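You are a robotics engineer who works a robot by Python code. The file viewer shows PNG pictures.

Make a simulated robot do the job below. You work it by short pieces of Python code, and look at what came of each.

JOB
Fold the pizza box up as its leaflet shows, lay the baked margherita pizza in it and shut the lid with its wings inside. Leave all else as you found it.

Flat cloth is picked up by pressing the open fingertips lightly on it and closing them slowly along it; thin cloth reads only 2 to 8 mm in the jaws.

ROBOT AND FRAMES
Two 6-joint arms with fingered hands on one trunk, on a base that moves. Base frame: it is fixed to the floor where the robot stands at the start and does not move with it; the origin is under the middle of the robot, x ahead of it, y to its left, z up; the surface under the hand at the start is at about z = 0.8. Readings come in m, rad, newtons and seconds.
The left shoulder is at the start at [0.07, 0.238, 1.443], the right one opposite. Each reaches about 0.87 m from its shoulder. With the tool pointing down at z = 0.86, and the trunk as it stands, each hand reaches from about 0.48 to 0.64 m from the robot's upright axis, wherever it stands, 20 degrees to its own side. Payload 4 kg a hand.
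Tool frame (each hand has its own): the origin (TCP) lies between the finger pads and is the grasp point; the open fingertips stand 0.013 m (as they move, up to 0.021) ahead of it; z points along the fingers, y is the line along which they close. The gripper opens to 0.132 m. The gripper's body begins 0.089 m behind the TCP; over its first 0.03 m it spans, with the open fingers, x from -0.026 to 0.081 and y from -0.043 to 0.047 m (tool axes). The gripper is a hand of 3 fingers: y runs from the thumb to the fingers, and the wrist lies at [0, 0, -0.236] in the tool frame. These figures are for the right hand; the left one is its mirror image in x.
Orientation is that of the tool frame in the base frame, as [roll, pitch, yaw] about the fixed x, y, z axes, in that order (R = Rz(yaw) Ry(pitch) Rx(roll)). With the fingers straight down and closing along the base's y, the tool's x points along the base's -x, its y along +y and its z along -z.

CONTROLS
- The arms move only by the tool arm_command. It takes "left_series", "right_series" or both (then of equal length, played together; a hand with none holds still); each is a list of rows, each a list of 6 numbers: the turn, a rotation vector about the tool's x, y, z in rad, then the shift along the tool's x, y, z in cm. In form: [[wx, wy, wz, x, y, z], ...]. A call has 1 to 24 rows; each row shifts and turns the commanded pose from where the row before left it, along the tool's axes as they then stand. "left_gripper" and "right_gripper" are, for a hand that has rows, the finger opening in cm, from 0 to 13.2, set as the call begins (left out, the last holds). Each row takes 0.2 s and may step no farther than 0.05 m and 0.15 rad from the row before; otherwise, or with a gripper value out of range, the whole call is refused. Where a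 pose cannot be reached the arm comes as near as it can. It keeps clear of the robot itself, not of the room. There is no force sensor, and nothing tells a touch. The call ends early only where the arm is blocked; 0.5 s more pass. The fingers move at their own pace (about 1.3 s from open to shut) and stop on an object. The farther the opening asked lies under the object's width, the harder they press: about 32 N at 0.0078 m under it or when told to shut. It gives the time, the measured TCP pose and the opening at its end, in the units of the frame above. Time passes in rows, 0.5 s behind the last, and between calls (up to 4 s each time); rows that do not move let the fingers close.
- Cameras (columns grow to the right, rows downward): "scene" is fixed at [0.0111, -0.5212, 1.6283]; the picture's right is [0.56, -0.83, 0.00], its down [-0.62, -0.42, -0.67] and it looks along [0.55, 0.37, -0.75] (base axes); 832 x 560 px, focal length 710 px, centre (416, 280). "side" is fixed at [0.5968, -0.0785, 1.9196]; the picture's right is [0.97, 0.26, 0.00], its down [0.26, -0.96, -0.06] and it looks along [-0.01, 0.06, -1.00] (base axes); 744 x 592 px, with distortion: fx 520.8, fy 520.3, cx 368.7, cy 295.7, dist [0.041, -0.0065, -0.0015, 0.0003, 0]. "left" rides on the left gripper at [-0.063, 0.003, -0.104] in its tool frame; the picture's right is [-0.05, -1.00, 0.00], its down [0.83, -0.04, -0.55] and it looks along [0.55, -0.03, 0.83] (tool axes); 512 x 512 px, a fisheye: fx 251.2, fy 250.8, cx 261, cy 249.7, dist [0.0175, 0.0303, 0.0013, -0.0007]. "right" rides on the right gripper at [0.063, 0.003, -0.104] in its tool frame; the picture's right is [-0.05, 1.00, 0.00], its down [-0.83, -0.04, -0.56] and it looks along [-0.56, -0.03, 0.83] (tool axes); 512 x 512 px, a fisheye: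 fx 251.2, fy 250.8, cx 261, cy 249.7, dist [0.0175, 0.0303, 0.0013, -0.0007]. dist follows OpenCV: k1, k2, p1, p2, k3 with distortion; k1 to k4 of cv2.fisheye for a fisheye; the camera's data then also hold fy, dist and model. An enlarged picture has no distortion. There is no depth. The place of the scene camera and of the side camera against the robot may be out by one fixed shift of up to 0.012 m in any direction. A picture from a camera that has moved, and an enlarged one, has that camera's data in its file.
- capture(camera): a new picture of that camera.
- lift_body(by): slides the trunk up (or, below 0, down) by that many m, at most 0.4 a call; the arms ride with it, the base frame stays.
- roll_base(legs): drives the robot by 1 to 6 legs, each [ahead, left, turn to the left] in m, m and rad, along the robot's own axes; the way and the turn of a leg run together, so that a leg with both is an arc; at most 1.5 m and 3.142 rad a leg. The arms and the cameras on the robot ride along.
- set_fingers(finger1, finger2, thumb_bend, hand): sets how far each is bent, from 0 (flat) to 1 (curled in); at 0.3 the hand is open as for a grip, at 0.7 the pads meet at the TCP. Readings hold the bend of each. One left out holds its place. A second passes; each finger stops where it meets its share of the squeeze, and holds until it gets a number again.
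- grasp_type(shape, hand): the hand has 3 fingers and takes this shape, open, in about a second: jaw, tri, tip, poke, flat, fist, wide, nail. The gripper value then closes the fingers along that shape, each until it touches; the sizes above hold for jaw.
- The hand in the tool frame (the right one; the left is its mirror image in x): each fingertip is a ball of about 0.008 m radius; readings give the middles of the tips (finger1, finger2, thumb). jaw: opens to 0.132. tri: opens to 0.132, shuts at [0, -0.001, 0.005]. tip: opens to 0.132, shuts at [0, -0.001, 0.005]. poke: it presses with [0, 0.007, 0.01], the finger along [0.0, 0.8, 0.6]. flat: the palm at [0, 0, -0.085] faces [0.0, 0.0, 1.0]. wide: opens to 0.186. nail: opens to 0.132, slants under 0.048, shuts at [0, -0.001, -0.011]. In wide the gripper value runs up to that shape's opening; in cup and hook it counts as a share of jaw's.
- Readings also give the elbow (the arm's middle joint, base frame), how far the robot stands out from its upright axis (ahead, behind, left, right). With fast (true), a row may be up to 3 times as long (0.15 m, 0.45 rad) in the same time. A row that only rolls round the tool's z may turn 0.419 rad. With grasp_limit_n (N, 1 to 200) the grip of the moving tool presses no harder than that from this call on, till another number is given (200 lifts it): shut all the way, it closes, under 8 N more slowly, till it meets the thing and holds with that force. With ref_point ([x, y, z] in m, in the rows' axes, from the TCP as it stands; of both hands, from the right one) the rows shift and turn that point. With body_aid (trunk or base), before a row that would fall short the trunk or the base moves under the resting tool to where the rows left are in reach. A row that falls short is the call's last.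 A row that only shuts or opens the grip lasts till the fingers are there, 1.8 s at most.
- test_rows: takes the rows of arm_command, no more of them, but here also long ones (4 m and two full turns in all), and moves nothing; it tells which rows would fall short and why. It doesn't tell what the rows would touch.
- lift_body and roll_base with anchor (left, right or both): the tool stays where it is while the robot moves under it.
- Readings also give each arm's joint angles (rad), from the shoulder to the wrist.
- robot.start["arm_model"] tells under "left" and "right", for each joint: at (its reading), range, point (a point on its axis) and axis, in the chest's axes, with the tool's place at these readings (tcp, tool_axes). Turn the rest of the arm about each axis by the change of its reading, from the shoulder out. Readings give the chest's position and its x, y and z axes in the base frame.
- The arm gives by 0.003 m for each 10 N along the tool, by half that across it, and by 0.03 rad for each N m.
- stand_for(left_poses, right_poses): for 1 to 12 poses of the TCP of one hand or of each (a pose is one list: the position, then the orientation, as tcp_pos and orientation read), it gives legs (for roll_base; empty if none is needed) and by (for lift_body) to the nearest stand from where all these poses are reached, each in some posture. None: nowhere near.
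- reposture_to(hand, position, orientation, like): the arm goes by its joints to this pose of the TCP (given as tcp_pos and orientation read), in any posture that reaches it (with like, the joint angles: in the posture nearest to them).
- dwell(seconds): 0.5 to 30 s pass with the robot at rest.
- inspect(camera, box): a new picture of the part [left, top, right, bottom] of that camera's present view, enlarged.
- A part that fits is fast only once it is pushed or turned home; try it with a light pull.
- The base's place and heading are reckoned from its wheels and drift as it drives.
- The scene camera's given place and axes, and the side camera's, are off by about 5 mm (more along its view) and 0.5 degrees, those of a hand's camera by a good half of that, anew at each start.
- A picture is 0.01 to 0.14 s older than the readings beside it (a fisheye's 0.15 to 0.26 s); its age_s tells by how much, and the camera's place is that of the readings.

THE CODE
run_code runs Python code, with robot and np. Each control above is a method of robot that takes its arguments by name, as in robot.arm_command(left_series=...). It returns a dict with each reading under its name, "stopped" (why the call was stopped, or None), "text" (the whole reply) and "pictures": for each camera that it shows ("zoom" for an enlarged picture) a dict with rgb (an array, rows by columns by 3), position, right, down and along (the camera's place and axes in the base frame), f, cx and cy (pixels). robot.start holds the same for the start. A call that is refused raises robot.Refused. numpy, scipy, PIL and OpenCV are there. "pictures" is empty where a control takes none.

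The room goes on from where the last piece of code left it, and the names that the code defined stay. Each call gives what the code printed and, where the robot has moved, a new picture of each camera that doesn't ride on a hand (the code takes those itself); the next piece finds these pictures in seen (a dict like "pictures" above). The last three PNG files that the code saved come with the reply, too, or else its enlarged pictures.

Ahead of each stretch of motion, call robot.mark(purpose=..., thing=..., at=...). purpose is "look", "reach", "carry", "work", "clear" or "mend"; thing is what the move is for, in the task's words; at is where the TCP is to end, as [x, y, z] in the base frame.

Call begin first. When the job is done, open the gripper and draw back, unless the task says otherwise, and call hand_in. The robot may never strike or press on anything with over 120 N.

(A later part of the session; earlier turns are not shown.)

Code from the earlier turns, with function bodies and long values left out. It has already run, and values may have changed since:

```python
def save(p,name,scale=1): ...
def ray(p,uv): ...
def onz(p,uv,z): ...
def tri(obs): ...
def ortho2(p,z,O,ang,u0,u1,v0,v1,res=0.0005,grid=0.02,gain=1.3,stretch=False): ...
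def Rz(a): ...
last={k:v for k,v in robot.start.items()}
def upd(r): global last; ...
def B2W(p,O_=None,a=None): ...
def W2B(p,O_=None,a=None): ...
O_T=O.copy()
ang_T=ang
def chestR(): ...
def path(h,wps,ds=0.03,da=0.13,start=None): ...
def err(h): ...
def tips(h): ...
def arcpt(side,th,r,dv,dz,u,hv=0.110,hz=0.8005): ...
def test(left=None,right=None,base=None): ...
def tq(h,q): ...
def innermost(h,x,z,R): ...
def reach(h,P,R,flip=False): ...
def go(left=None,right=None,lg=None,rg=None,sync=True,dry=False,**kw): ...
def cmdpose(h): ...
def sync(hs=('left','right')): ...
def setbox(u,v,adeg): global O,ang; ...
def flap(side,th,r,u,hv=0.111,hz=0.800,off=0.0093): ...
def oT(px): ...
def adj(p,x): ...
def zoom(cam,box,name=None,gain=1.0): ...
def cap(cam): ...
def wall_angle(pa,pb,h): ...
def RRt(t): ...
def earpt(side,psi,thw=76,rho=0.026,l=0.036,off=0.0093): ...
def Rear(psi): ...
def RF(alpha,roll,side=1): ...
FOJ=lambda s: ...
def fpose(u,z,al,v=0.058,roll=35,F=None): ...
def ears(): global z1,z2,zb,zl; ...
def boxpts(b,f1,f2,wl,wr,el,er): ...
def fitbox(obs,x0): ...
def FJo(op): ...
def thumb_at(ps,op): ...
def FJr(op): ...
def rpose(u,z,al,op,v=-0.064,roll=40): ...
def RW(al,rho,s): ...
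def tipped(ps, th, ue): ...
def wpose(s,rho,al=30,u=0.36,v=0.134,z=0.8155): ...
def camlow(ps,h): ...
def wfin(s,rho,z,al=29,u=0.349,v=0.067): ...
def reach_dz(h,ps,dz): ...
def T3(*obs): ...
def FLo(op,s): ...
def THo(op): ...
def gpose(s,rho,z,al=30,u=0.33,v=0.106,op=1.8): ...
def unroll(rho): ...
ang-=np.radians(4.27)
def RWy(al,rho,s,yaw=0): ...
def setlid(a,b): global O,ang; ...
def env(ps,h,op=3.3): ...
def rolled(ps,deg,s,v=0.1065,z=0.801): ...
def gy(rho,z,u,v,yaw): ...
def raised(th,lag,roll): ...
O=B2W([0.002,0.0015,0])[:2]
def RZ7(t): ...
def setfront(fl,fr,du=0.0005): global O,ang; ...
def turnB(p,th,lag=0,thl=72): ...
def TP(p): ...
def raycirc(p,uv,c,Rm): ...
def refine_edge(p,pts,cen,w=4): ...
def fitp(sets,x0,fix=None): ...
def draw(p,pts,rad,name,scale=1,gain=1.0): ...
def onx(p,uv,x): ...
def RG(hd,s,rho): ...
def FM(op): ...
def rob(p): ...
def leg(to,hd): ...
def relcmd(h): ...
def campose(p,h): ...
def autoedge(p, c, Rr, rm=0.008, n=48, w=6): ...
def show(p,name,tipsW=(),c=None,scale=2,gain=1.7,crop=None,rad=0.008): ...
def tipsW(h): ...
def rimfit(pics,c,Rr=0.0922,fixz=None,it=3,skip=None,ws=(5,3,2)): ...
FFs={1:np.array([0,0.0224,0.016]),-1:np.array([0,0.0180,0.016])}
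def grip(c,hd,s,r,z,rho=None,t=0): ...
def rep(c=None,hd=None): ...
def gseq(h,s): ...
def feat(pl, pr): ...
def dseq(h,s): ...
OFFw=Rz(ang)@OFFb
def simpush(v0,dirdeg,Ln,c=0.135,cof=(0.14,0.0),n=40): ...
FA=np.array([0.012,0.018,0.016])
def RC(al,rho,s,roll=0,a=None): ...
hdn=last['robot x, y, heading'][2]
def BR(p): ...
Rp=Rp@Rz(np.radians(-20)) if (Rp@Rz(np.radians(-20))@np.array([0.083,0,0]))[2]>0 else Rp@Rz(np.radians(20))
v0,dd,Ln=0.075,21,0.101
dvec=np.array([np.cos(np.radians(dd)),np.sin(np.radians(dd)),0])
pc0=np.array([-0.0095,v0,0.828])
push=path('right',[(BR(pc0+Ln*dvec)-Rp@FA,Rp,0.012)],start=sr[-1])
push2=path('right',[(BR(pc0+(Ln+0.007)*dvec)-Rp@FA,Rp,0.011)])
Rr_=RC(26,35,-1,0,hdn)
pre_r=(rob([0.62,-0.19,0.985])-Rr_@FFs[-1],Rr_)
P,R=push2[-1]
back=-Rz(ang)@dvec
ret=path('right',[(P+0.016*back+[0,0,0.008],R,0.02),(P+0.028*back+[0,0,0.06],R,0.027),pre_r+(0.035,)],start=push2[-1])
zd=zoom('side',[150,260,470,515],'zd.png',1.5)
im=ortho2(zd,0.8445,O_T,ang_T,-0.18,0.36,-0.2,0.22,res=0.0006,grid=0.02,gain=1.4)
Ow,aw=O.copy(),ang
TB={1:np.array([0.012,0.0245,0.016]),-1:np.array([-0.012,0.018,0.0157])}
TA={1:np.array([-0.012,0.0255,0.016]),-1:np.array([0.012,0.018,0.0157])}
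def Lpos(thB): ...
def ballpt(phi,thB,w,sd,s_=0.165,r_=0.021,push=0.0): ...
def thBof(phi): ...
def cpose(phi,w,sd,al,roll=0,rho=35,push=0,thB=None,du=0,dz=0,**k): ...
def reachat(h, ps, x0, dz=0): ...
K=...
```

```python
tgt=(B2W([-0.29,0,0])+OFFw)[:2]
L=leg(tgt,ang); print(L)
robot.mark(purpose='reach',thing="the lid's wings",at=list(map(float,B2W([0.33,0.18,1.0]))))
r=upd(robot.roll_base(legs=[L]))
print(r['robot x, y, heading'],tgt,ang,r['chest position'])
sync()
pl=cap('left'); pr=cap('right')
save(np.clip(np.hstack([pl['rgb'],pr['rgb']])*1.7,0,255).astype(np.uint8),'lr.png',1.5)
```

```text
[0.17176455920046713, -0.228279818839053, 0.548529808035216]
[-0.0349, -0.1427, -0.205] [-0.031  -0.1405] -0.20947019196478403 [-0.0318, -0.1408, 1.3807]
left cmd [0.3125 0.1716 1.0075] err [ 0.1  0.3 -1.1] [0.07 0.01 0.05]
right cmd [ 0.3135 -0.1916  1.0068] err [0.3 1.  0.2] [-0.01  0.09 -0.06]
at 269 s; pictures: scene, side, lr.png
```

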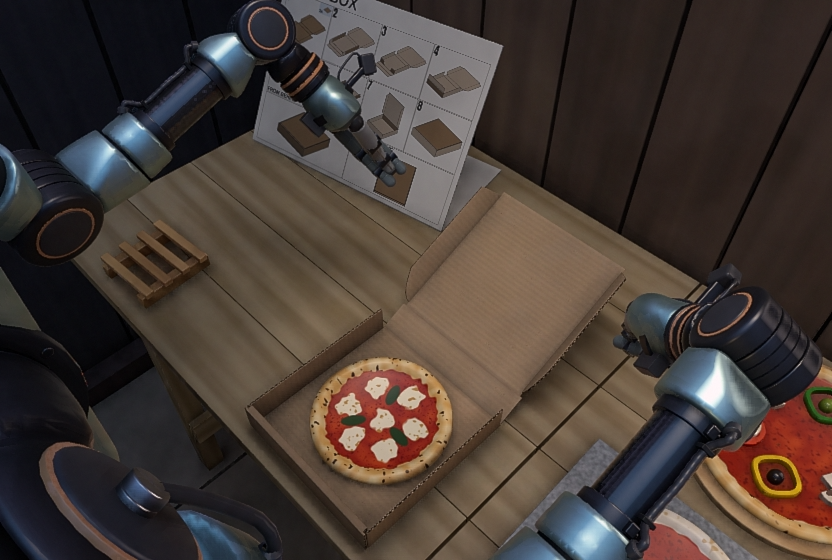

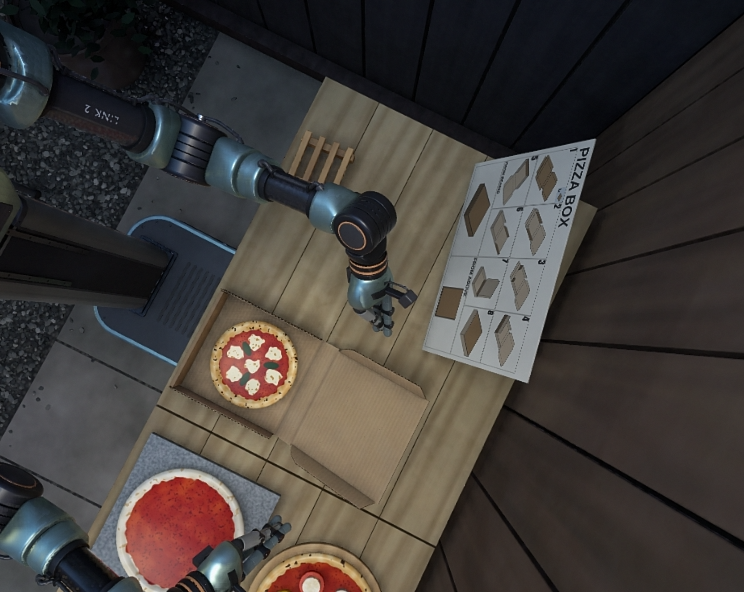

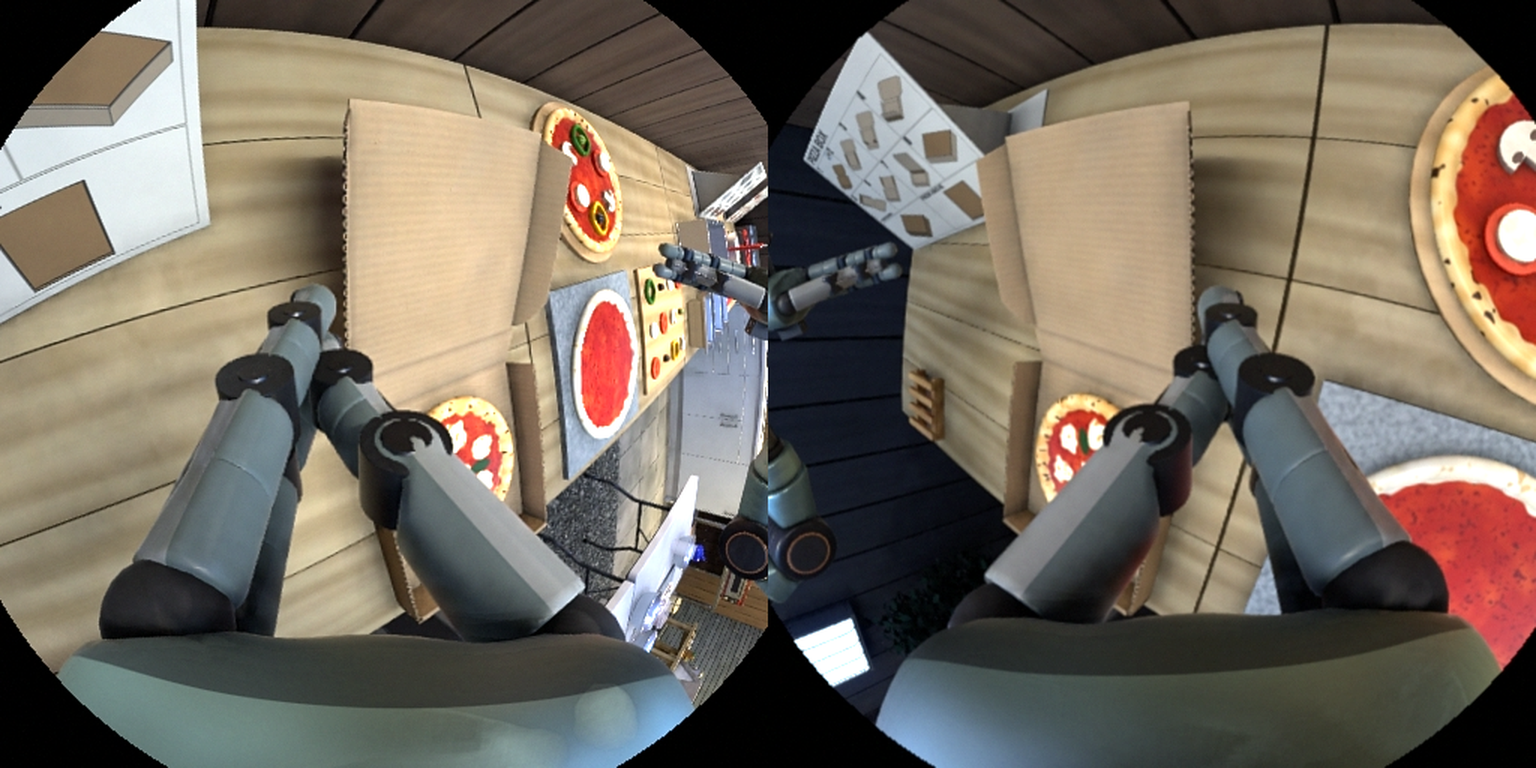

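```python
zd=zoom('side',[245,300,465,575],None); zs=zoom('scene',[360,140,680,400],None)
TWs=tipsW('left')[:2]+tipsW('right')[:2]
a=show(zd,'zd.png',[t-OFFw for t in TWs],None,1.6,1.5); b=show(zs,'zs.png',[t-OFFw for t in TWs],None,1.4,1.5)
print(zd['rgb'].shape,zs['rgb'].shape)
for nm,a,b in (('farL',(350,99),(1004-768,134)),('farR',(541,132),(1190-768,102)),('wingL',(343,124),(978-768,157)),('wingR',(571,156),(1194-768,128))):
    X,e=tri([(pl,np.array(a)/1.5),(pr,np.array(b)/1.5)]); print(nm,W2B(X).round(4),np.round(e,4))
print('R rear top',W2B(onz(pl,(532/1.5,364/1.5),0.8445)).round(4),'L rear top',W2B(onz(pr,((1014-768)/1.5,362/1.5),0.8445)).round(4))
```

```text
(590, 744, 3) (560, 832, 3)
farL [0.4685 0.1028 0.9133] [0.0007 0.0007]
farR [ 0.4694 -0.1128  0.9109] [0.002 0.002]
wingL [0.4409 0.1204 0.927 ] [0.0008 0.0008]
wingR [ 0.4397 -0.1313  0.9274] [0.0026 0.0026]
R rear top [ 0.2264 -0.1123  0.8445] L rear top [0.2235 0.1046 0.8445]
at 269 s; pictures: zd.png, zs.png
```

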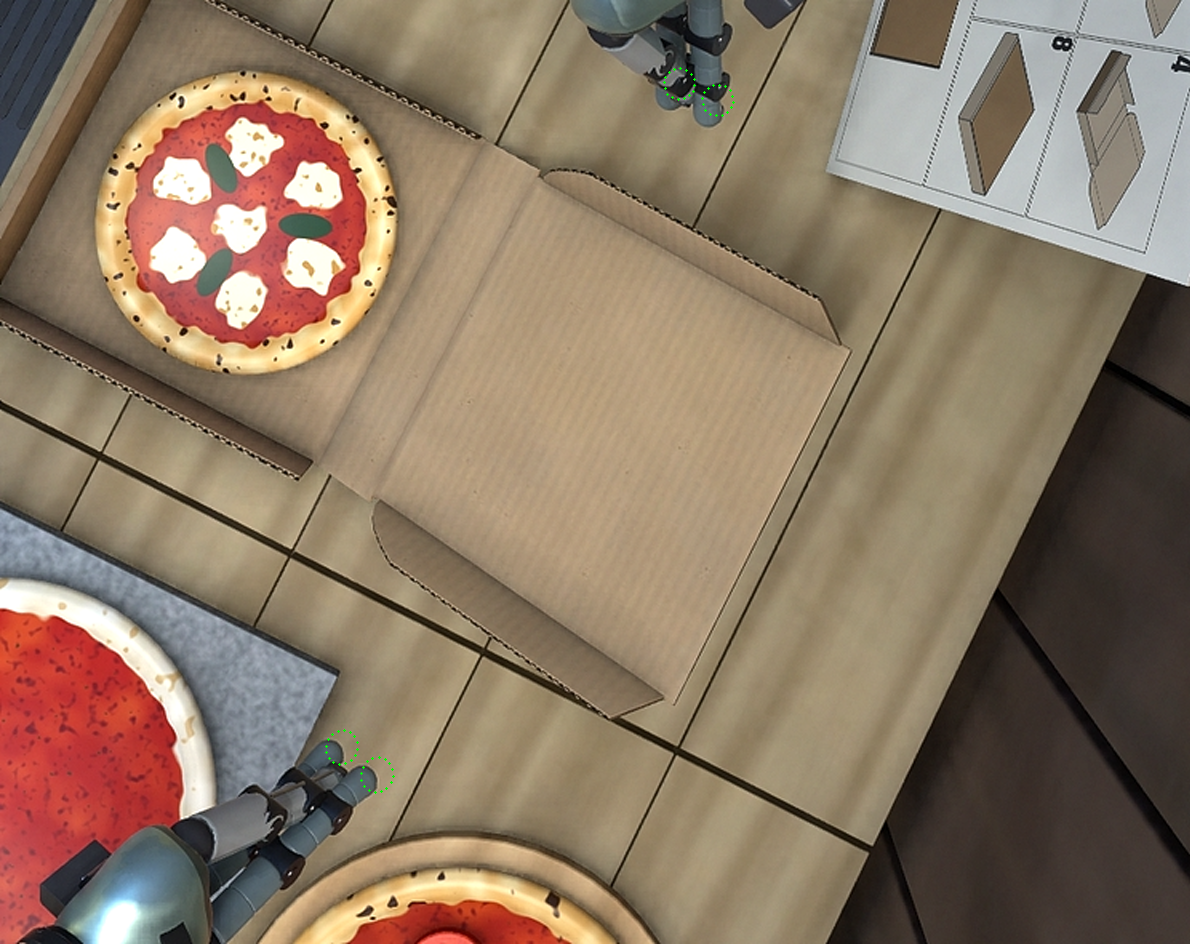

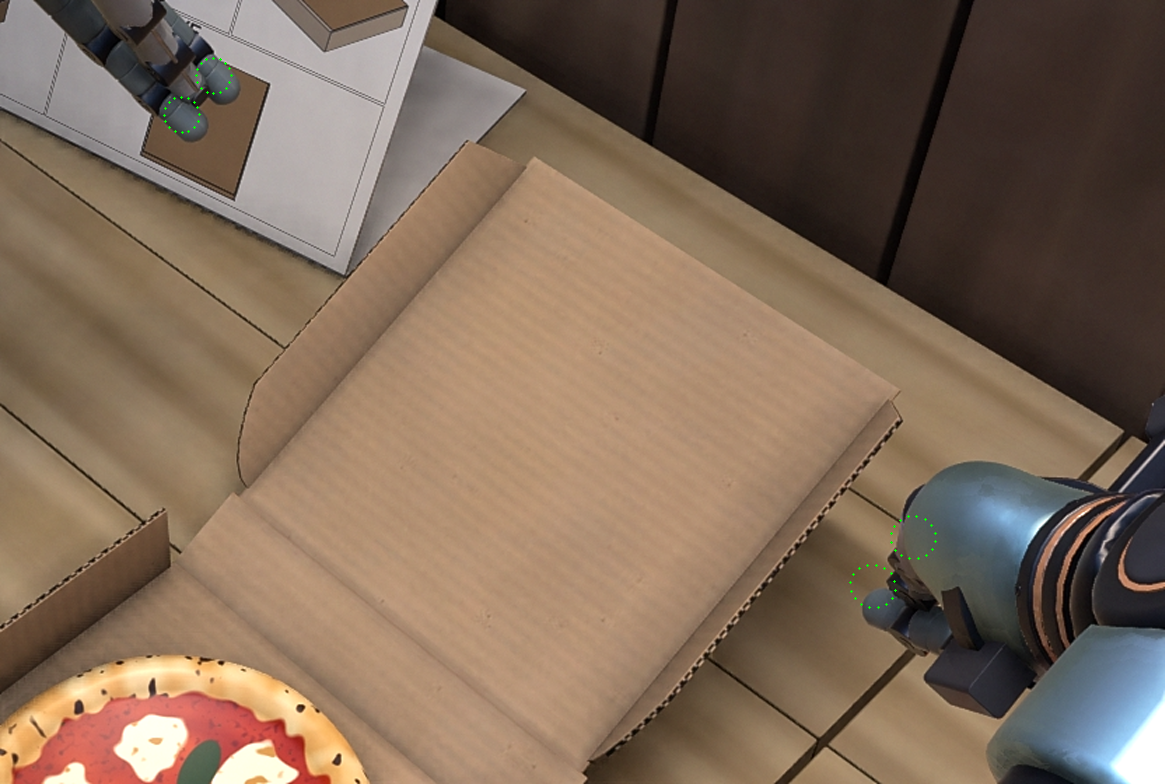

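```python
def t2(a,b): 
    X,e=tri([(zd,np.array(a)/1.6),(zs,np.array(b)/1.4)]); return W2B(X).round(4),np.round(max(e),4)
print('left A',t2((708,112),(222,86)),tips('left')[0].round(4))
print('left B',t2((668,96),(189,124)),tips('left')[1].round(4))
print('right B',t2((329,754),(880,608)),tips('right')[1].round(4))
print('right A',W2B(onz(zd,np.array((363,779))/1.6,tips('right')[0][2])).round(4),tips('right')[0].round(4))
for nm,a,b in (('farL',(851,348),(534,157)),('farR',(675,705),(900,391)),('wingL',(821,297),(468,141)),('wingR',(610,718),(902,421)),('L left',(540,170),(233,493)),('L right',(371,499),(586,770)),('L rear top',(482,139),(164,510))):
    print(nm,t2(a,b))
```

```text
left A (array([0.34  , 0.1862, 0.9859]), np.float64(0.0)) [0.3352 0.1838 0.9862]
left B (array([0.3178, 0.1844, 0.9777]), np.float64(0.0002)) [0.3138 0.1824 0.9765]
right B (array([ 0.3149, -0.1931,  0.9786]), np.float64(0.0)) [ 0.3126 -0.1963  0.9811]
right A [ 0.3357 -0.1913  0.991 ] [ 0.3344 -0.1964  0.991 ]
farL (array([0.4725, 0.1056, 0.9123]), np.float64(0.0007))
farR (array([ 0.4724, -0.1107,  0.9118]), np.float64(0.0001))
wingL (array([0.4429, 0.124 , 0.9291]), np.float64(0.0007))
wingR (array([ 0.4416, -0.1277,  0.9296]), np.float64(0.0003))
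L left (array([0.2711, 0.1095, 0.8196]), np.float64(0.0))
L right (array([ 0.2705, -0.1111,  0.8238]), np.float64(0.0005))
L rear top (array([0.2313, 0.1124, 0.8384]), np.float64(0.0013))
at 269 s; pictures: none, as the robot has not moved
```

```python
OFFb=np.array([-0.0025,-0.0045,0]); OFFw=Rz(ang)@OFFb
O=Ow+OFFw[:2]                      # box frame in the robot's reckoning
CO=np.array([-0.003,-0.003,0])     # reading minus fixed cameras, box axes
def Wf(X): return W2B(X)+CO        # a point from the fixed cameras, in box coordinates
print(last['left_fingertips'],last['right_fingertips'])
def thBof(phi): return min(90,26+0.6*(phi-24.5))
def app(h,sd):
    p0=cpose(24.5,56,sd,25,r_=0.026)
    out=Rz(ang)@np.array([0,sd,0.])
    seq=path(h,[(p0[0]+0.028*out+[0,0,0.028],p0[1],0.03),(p0[0]+0.012*out+[0,0,0.002],p0[1],0.016)])
    for w,rr,pu in ((57,0.026,0),(66,0.0247,0.0005),(75,0.0234,0.001),(83,0.022,0.0015),(90,0.021,0.002)):
        seq.append(cpose(24.5,w,sd,25,r_=rr,push=pu))
    return seq
sl=app('left',1); sr=app('right',-1)
robot.mark(purpose='work',thing="the lid's wings (press them in)",at=list(map(float,sl[-1][0])))
r=go(left=sl,right=sr)
print(last['left_fingertips'],last['right_fingertips']); print(tips('left'),tips('right'))
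pl=cap('left'); pr=cap('right')
save(np.clip(np.hstack([pl['rgb'],pr['rgb']])*1.7,0,255).astype(np.uint8),'lr.png',1.5)
zs=zoom('scene',[400,130,700,400],'zs.png',1.5); zd=zoom('side',[280,320,480,540],'zd.png',1.5)
```

```text
[[-0.0114, 0.0258, 0.0162], [0.0121, 0.0243, 0.0165], [-0.0011, 0.0231, 0.0015]] [[0.0116, 0.0182, 0.0158], [-0.0123, 0.0178, 0.0154], [0.0, 0.0187, 0.0039]]
left rows 11 min margin 0.23 stretch at 6 q_end [ 0.79  0.01  0.    0.67  0.69 -1.14  1.23]
right rows 11 min margin 0.21 stretch at 6 q_end [ 0.79  0.    0.    0.66  0.69 -1.12  1.23]
left at [0.4128 0.1056 0.9366] err mm [ 1.4  3.  -0.9] deg [ 0.2  0.  -0. ] gap 0.0
right at [ 0.4134 -0.1108  0.9321] err mm [ 0.3 -3.  -1.8] deg [-0.2  0.1 -0.2] gap 0.0
[[-0.0114, 0.0258, 0.0162], [0.0125, 0.0253, 0.0165], [-0.0011, 0.0231, 0.0015]] [[0.0118, 0.019, 0.0156], [-0.0118, 0.0187, 0.0152], [0.0, 0.0187, 0.0039]]
[[0.435  0.1176 0.916 ]
 [0.4133 0.117  0.906 ]
 [0.4199 0.1237 0.924 ]] [[ 0.434  -0.1175  0.9156]
 [ 0.4124 -0.1175  0.9061]
 [ 0.4192 -0.1239  0.9195]]
at 272 s; pictures: scene, side, lr.png, zs.png, zd.png
```

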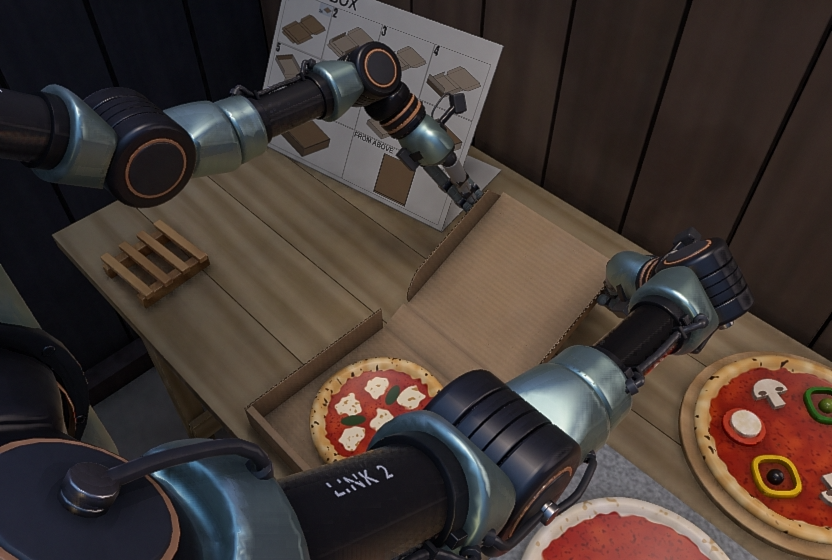

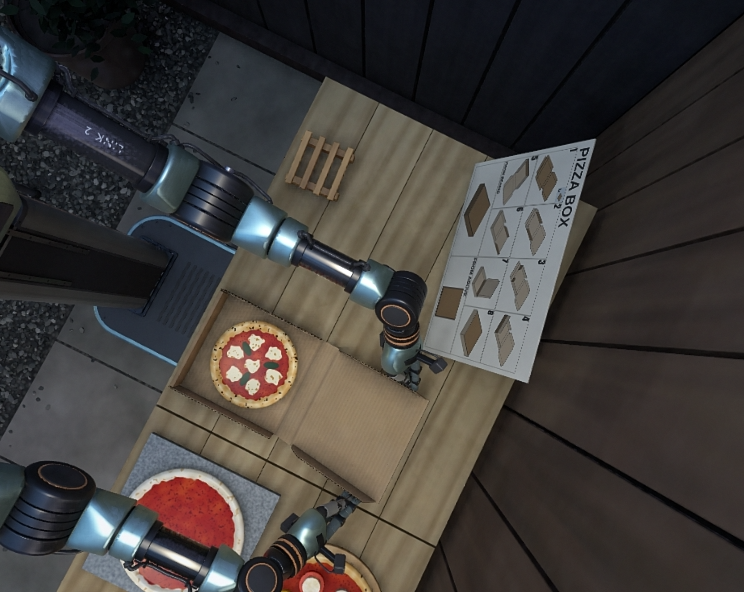

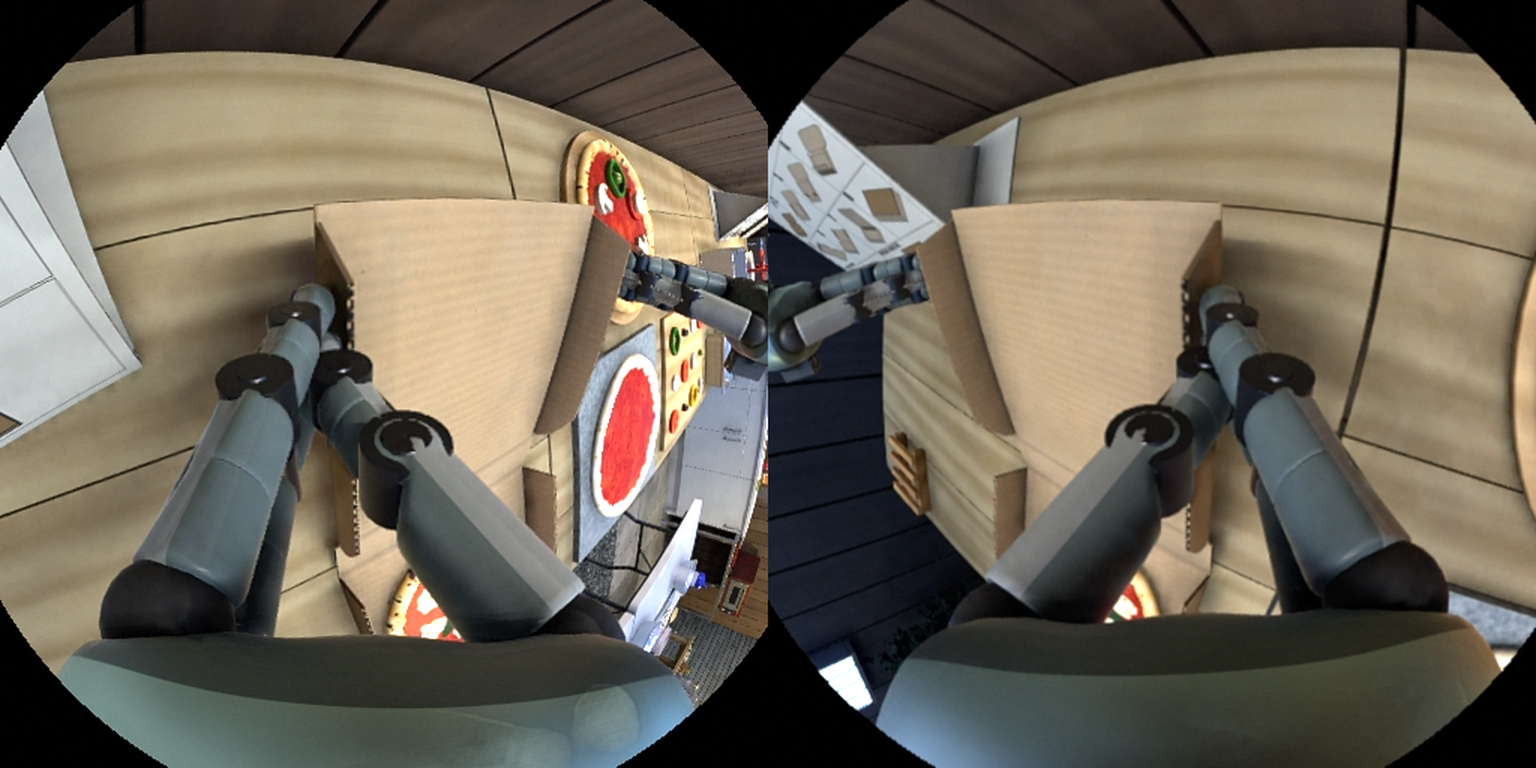

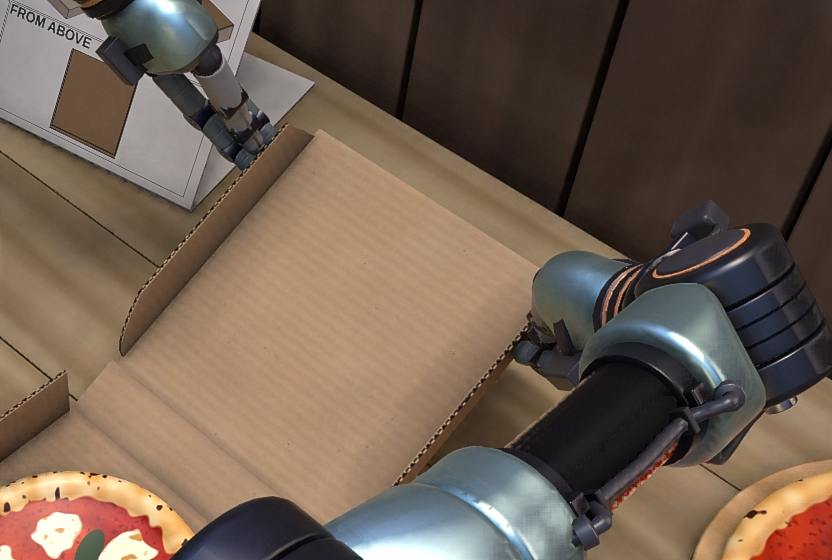

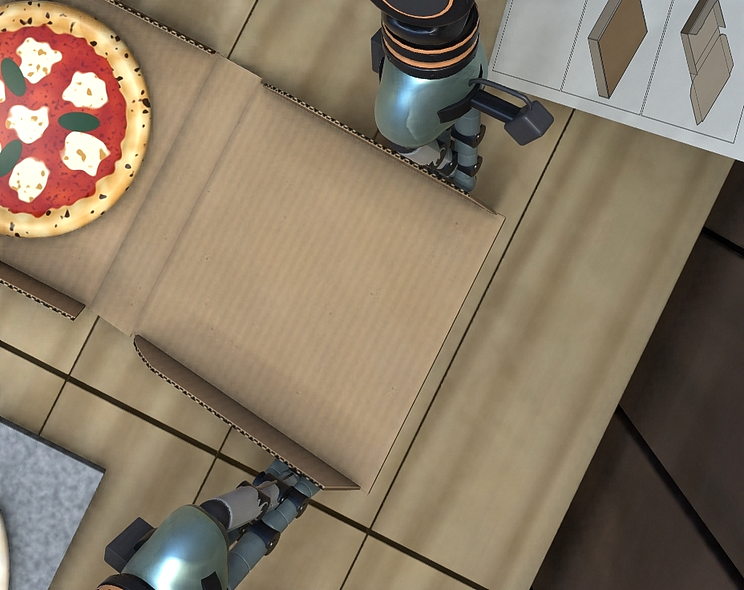

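```python
def th(a,b): 
    X,e=tri([(pl,np.array(a)/1.5),(pr,(np.array(b)-[768,0])/1.5)]); return W2B(X).round(4),round(max(e),4)
print('farL',th((315,205),(951,211)),'farR',th((594,206),(1221,204)))
print('wingL',th((352,287),(916,246)),'wingR',th((632,247),(1184,283)))
def tf(a,b):
    X,e=tri([(zd,a),(zs,b)]); return Wf(X).round(4),round(max(e),4)
fL=tf((506,217),(320,128)); wL=tf((468,193),(286,124)); LL=tf((262,77),(110,361))
print('fixed farL',fL,'wingL',wL,'L',LL)
es=(fL[0]-LL[0])*[1,0,1]; es/=np.linalg.norm(es); en=np.array([-es[2],0,es[0]]); print('phi',np.degrees(np.arctan2(es[2],es[0])))
for t in list(tips('left')[:2])+list(tips('right')[:2])+[wL[0]]: print(round((t-LL[0])@es,4),round((t-LL[0])@en,4),round(t[1],4))
```

```text
farL (array([0.471 , 0.1087, 0.9089]), 0.0007) farR (array([ 0.4727, -0.1088,  0.9088]), 0.0002)
wingL (array([0.4392, 0.1118, 0.9313]), 0.0016) wingR (array([ 0.4391, -0.1133,  0.9321]), 0.0003)
fixed farL (array([0.4727, 0.1079, 0.912 ]), 0.0005) wingL (array([0.4383, 0.1122, 0.9342]), 0.0007) L (array([0.2695, 0.1125, 0.8181]), 0.0006)
phi 24.801956064306033
0.1913 0.0195 0.1176
0.1674 0.0194 0.117
0.1903 0.0195 -0.1175
0.1667 0.02 -0.1175
0.2019 0.0346 0.1122
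at 272 s; pictures: none, as the robot has not moved
```

```python
def arc(phis,f):
    return [f(p,1) for p in phis],[f(p,-1) for p in phis]
fA=lambda p,sd: cpose(p,90,sd,p+0.5,push=0.002)
sl,sr=arc([26.5,30,34.5,39.5,44.5,49.5,54,57.5,60],fA)
robot.mark(purpose='work',thing='lid of the pizza box (swing it shut)',at=list(map(float,sl[-1][0])))
r=go(left=sl,right=sr)
print(tips('left')[:2],tips('right')[:2])
def look():
    global pl,pr,zd,zs
    pl=cap('left'); pr=cap('right')
    save(np.clip(np.hstack([pl['rgb'],pr['rgb']])*1.7,0,255).astype(np.uint8),'lr.png',1.5)
    zd=zoom('side',[150,265,450,505],'zd.png',1.5)
look()
```

```text
left rows 9 min margin 0.19 body at 5 q_end [ 0.07  0.01  0.    1.72  0.82 -0.92  1.  ]
right rows 9 min margin 0.19 body at 5 q_end [ 0.07  0.01  0.    1.71  0.81 -0.91  1.  ]
left at [0.3077 0.1032 1.0119] err mm [0.3 0.6 1.4] deg [0.4 0.2 0.4] gap 0.0
right at [ 0.3117 -0.1116  1.0075] err mm [ 0.8 -3.9 -1.1] deg [-0.3 -0.1 -0.4] gap 0.0
[[0.3376 0.1153 1.008 ]
 [0.3258 0.1148 0.9872]] [[ 0.3373 -0.1165  1.0061]
 [ 0.3259 -0.1186  0.9856]]
at 275 s; pictures: scene, side, lr.png, zd.png
```

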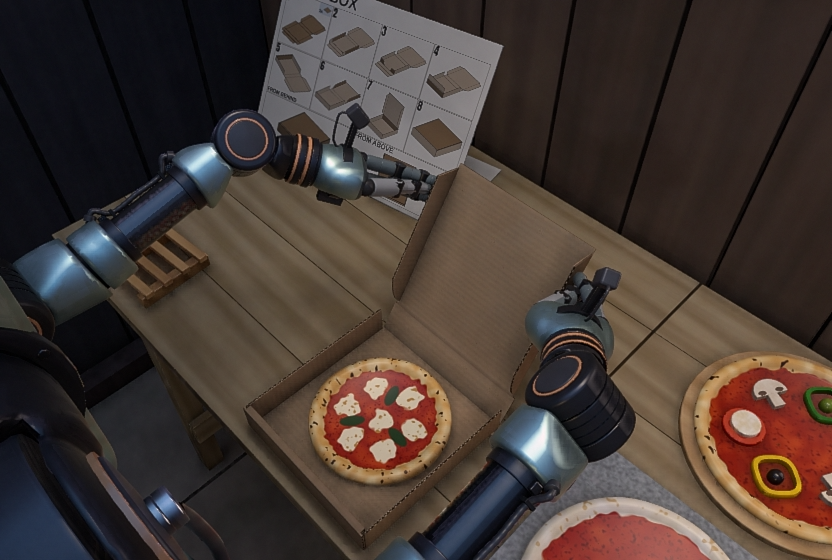

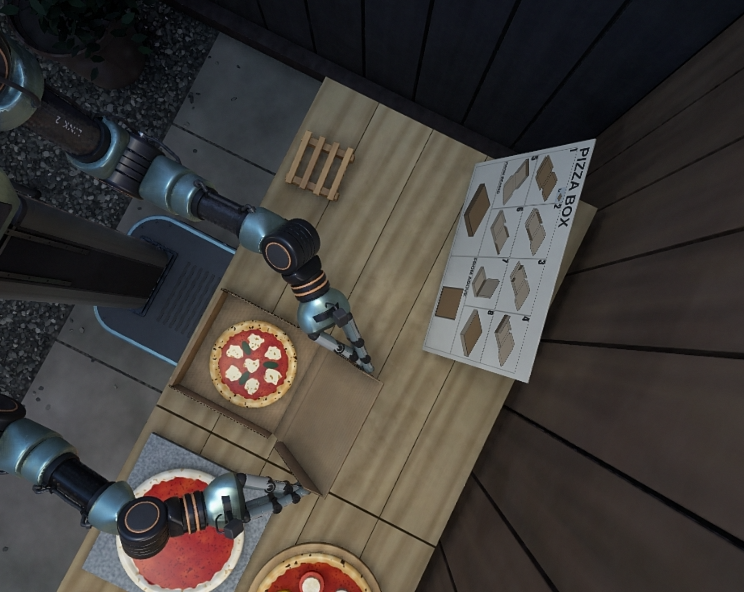

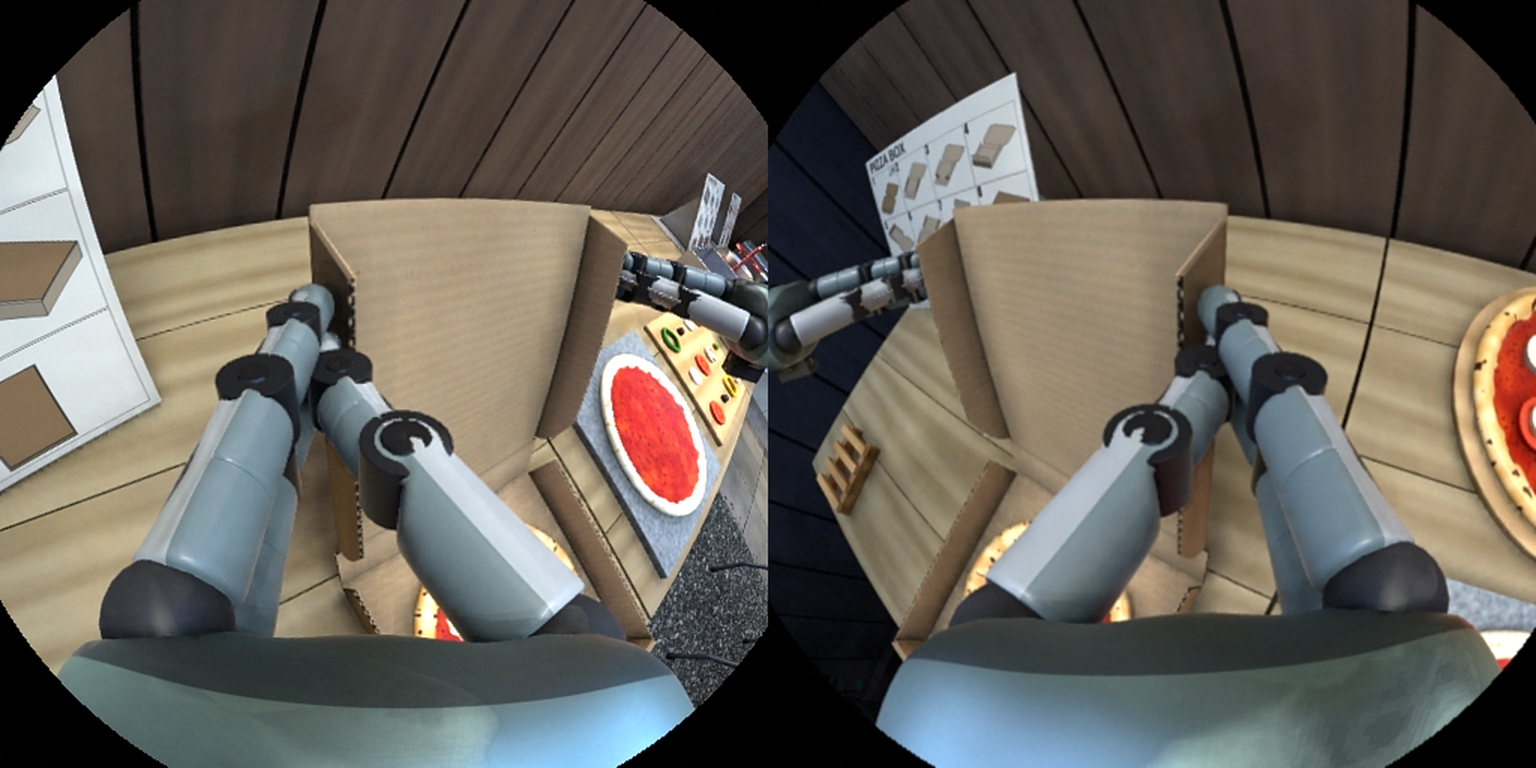

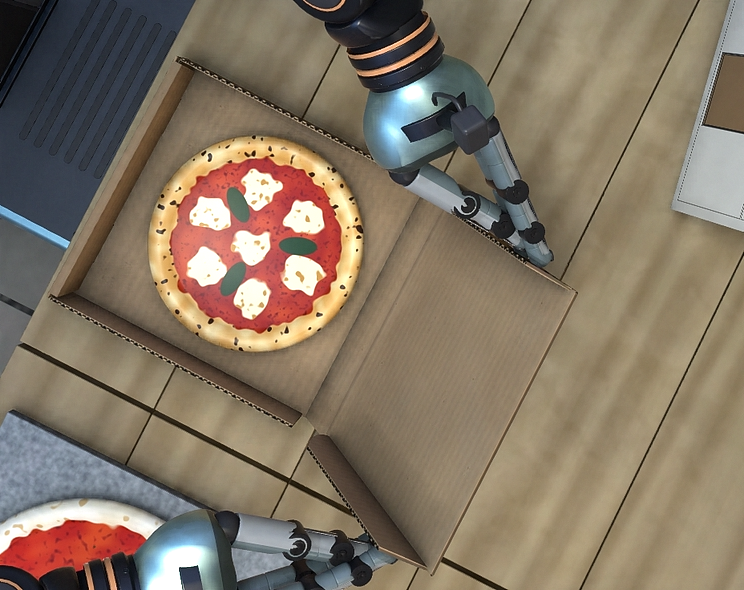

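```python
zs=zoom('scene',[230,150,630,560],'zs.png',1.5)
zz=zoom('scene',[360,270,440,340],'zz.png',2.2)
print('farL',th((310,204),(955,208)),'farR',th((589,206),(1227,204)))
print('wingL',th((355,279),(918,244)),'wingR',th((626,243),(1177,277)))
print('L left',th((339,554),(1015,457)),'L right',th((529,455),(1208,557)))
print('front',Wf(onz(zd,(178,58),0.8445)).round(4),Wf(onz(zd,(49,296),0.8445)).round(4))
```

```text
farL (array([0.3745, 0.1065, 1.0218]), 0.0005) farR (array([ 0.3747, -0.1089,  1.0215]), 0.0)
wingL (array([0.3342, 0.1069, 1.0232]), 0.001) wingR (array([ 0.3343, -0.1085,  1.0232]), 0.0006)
L left (array([0.2479, 0.106 , 0.8179]), 0.0055) L right (array([ 0.2488, -0.1099,  0.8141]), 0.0046)
front [-0.0016  0.1145  0.8445] [-0.0047 -0.109   0.8445]
at 275 s; pictures: zs.png, zz.png
```

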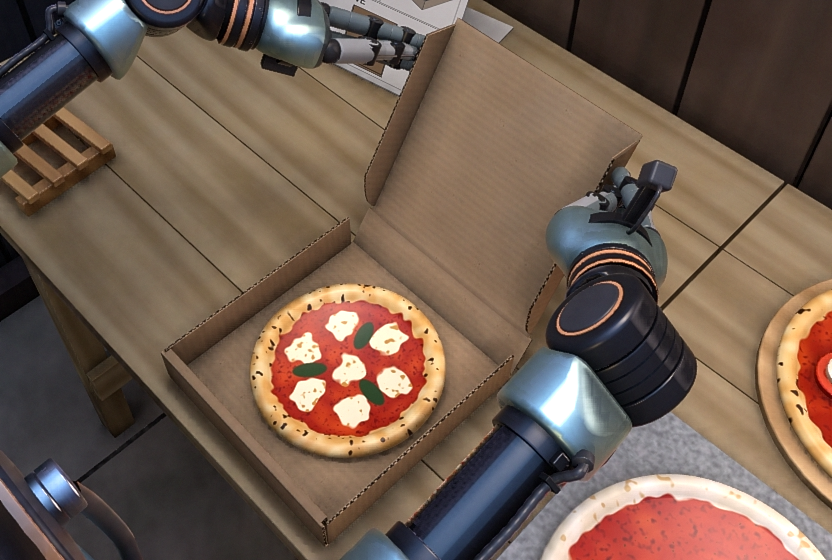

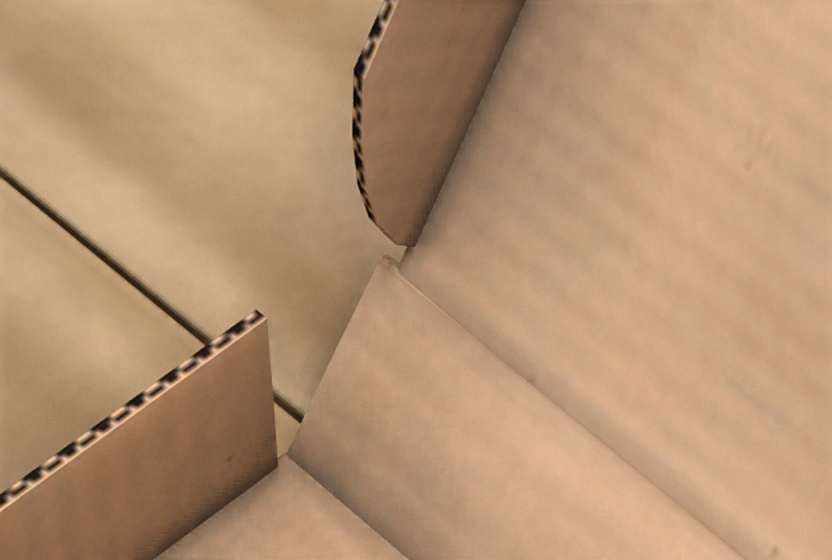

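```python
def onv(p,uv,v,fixed=True):
    d=Rz(-ang)@ray(p,uv); o=Wf(p['position']) if fixed else W2B(p['position']); return o+d*(v-o[1])/d[1]
b=onv(zz,(288,455),0.110); l=onv(zz,(385,256),0.110); print(b,l,np.degrees(np.arctan2(l[2]-b[2],l[0]-b[0])),np.linalg.norm(l-b),thBof(60))
f=onv(zs,(458,20),0.107); print(f,np.degrees(np.arctan2(f[2]-l[2],f[0]-l[0])))
print(onv(zz,(277,466),0.1095),onv(zz,(266,317),0.1095))
```

```text
[0.2292 0.11   0.8025] [0.2542 0.11   0.8377] 54.62451377898349 0.04316816209894612 47.3
[0.372  0.107  1.0216] 57.342334506726765
[0.226  0.1095 0.8026] [0.2254 0.1095 0.8457]
at 275 s; pictures: none, as the robot has not moved
```

```python
def thBof(phi): return float(np.interp(phi,[58,85,97,200],[54,80,90,90]))
fA=lambda p,sd: cpose(p,90,sd,p+3,push=0.002,s_=0.163,du=-0.002)
sl,sr=arc([60.5,64,68.5,73,77.5,82,86,89],fA)
r=go(left=sl,right=sr)
print(tips('left')[:2],tips('right')[:2])
look()
zz=zoom('scene',[340,260,420,330],'zz.png',2.2)
```

```text
left rows 8 min margin 0.19 body at 0 q_end [-0.37  0.02  0.    1.84  1.78 -0.62 -0.23]
right rows 8 min margin 0.19 body at 7 q_end [-0.36  0.01  0.    1.84  1.77 -0.62 -0.23]
left at [0.1887 0.1031 1.0195] err mm [0.3 0.5 0.4] deg [-0.1  0.1  0.3] gap 0.0
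right at [ 0.1913 -0.1084  1.02  ] err mm [-1.1 -0.6  0.8] deg [-0.2  0.  -0.3] gap 0.0
[[0.2163 0.1151 1.0318]
 [0.2171 0.1145 1.0079]] [[ 0.2145 -0.1155  1.0331]
 [ 0.2172 -0.1175  1.0091]]
at 277 s; pictures: scene, side, lr.png, zd.png, zz.png
```

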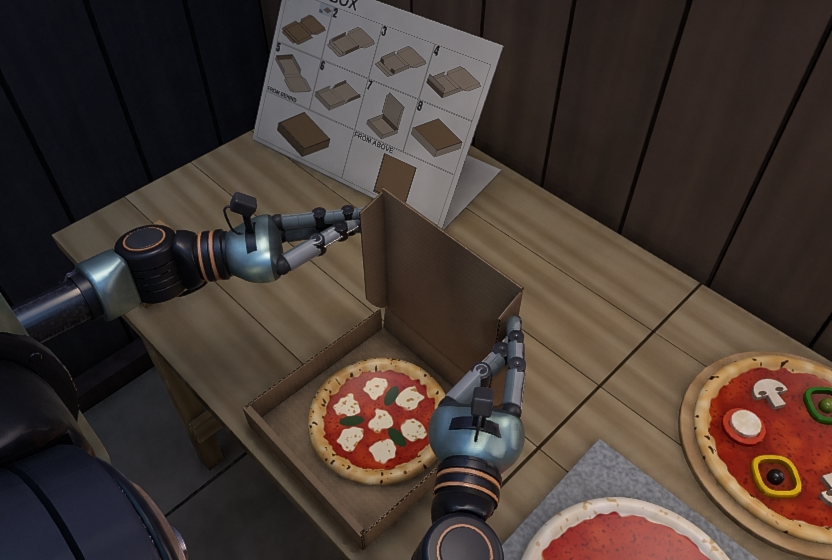

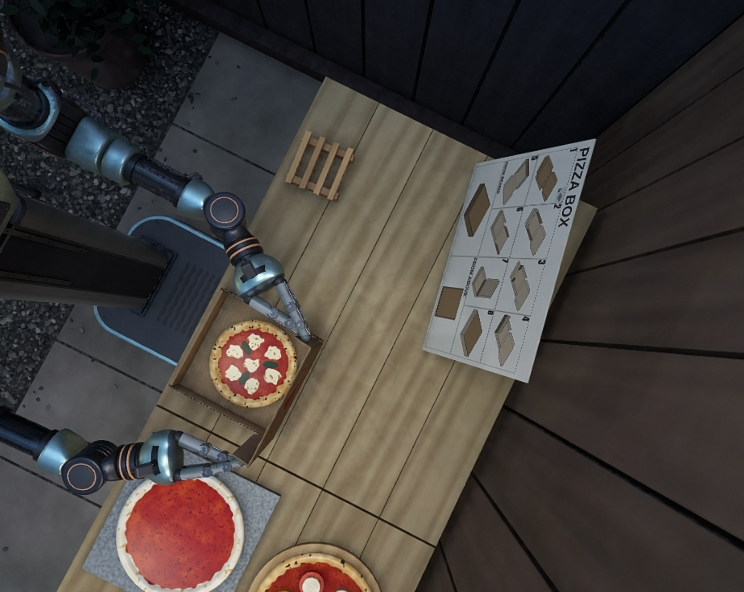

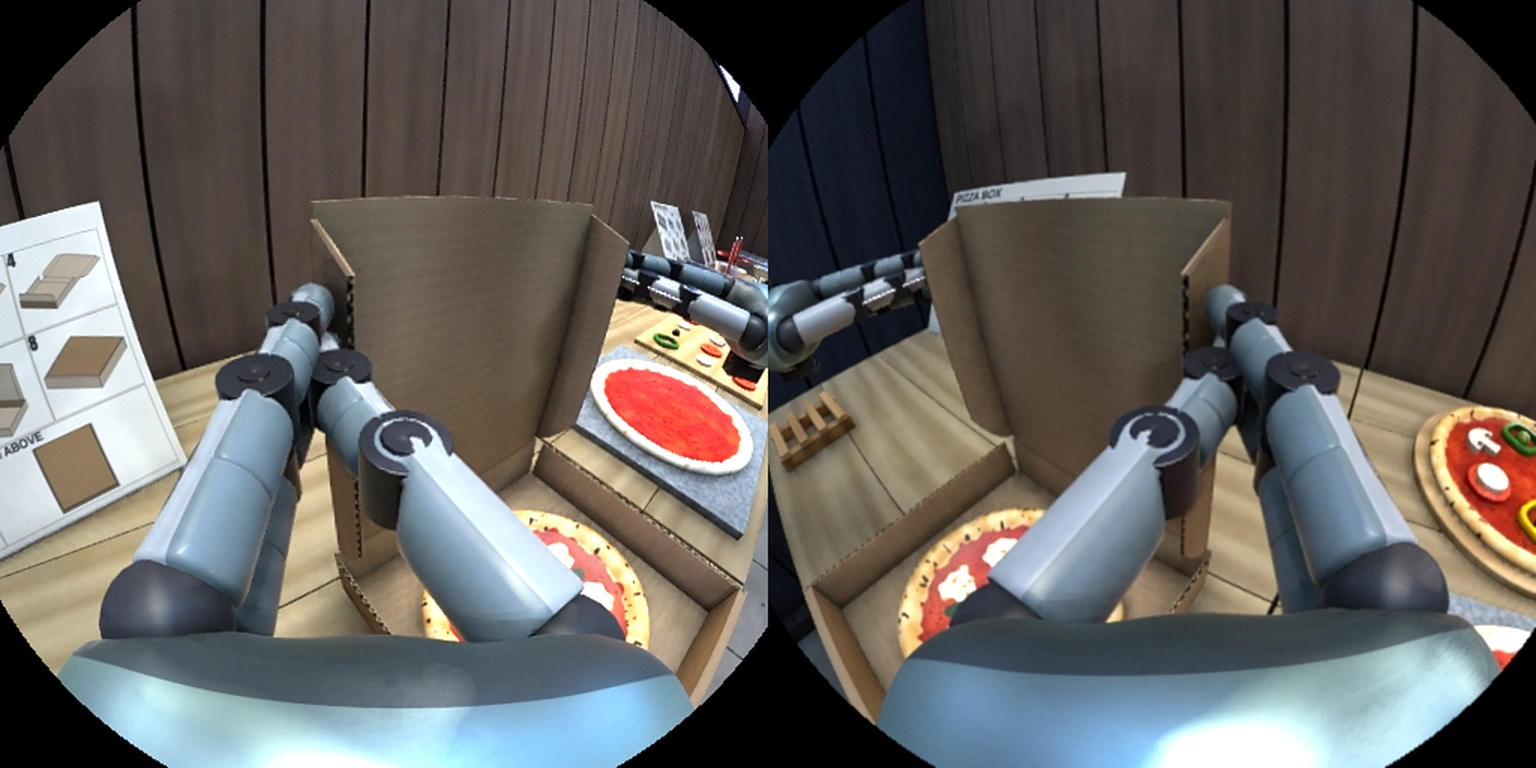

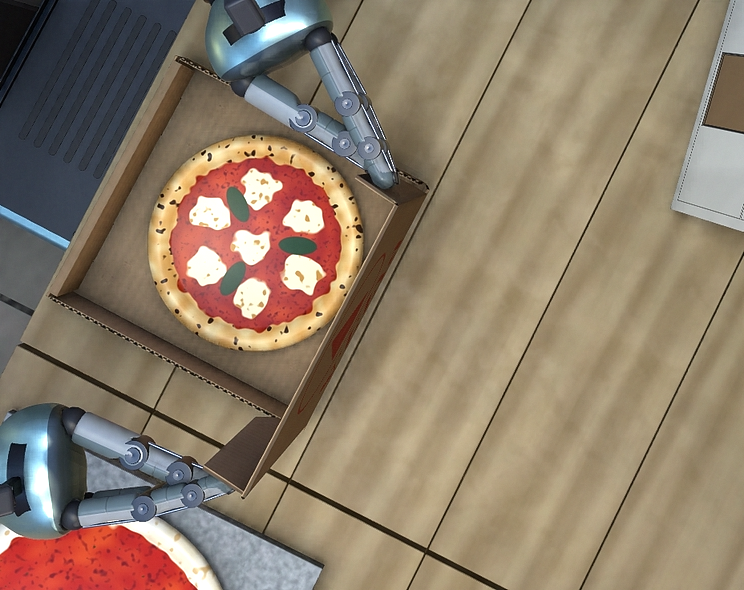

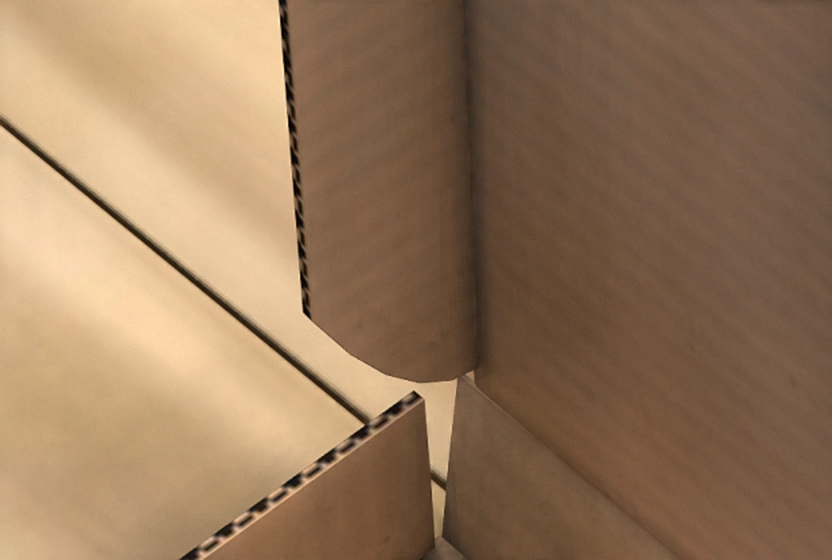

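```python
def fB(p,sd):
    w=float(np.interp(p,[89,104],[90,99])); pu=float(np.interp(p,[89,104],[0.002,0.003]))
    al=float(np.interp(p,[89,103,115],[92,106,110]))
    return cpose(p,w,sd,al,push=pu,s_=0.162,du=-0.002)
sl,sr=arc([91,94,97.5,101,104.5,108,111.5,114],fB)
r=go(left=sl,right=sr)
print(tips('left')[:2],tips('right')[:2])
look()
zz=zoom('scene',[320,260,420,345],'zz.png',2.4)
```

```text
left rows 8 min margin 0.18 body at 4 q_end [-0.44  0.    0.    1.58  2.35 -0.95 -1.04]
right rows 8 min margin 0.17 body at 4 q_end [-0.44 -0.01  0.    1.58  2.35 -0.94 -1.04]
left at [0.1123 0.1008 0.9894] err mm [-0.9  2.5  3.3] deg [-0.4 -0.1  0.3] gap 0.0
right at [ 0.1147 -0.1051  0.9879] err mm [-2.3 -1.7  0.4] deg [ 0.1 -0.1 -0.3] gap 0.0
[[0.1363 0.1127 1.0097]
 [0.1442 0.1132 0.987 ]] [[ 0.1346 -0.1128  1.0075]
 [ 0.1427 -0.1141  0.9854]]
at 279 s; pictures: scene, side, lr.png, zd.png, zz.png
```

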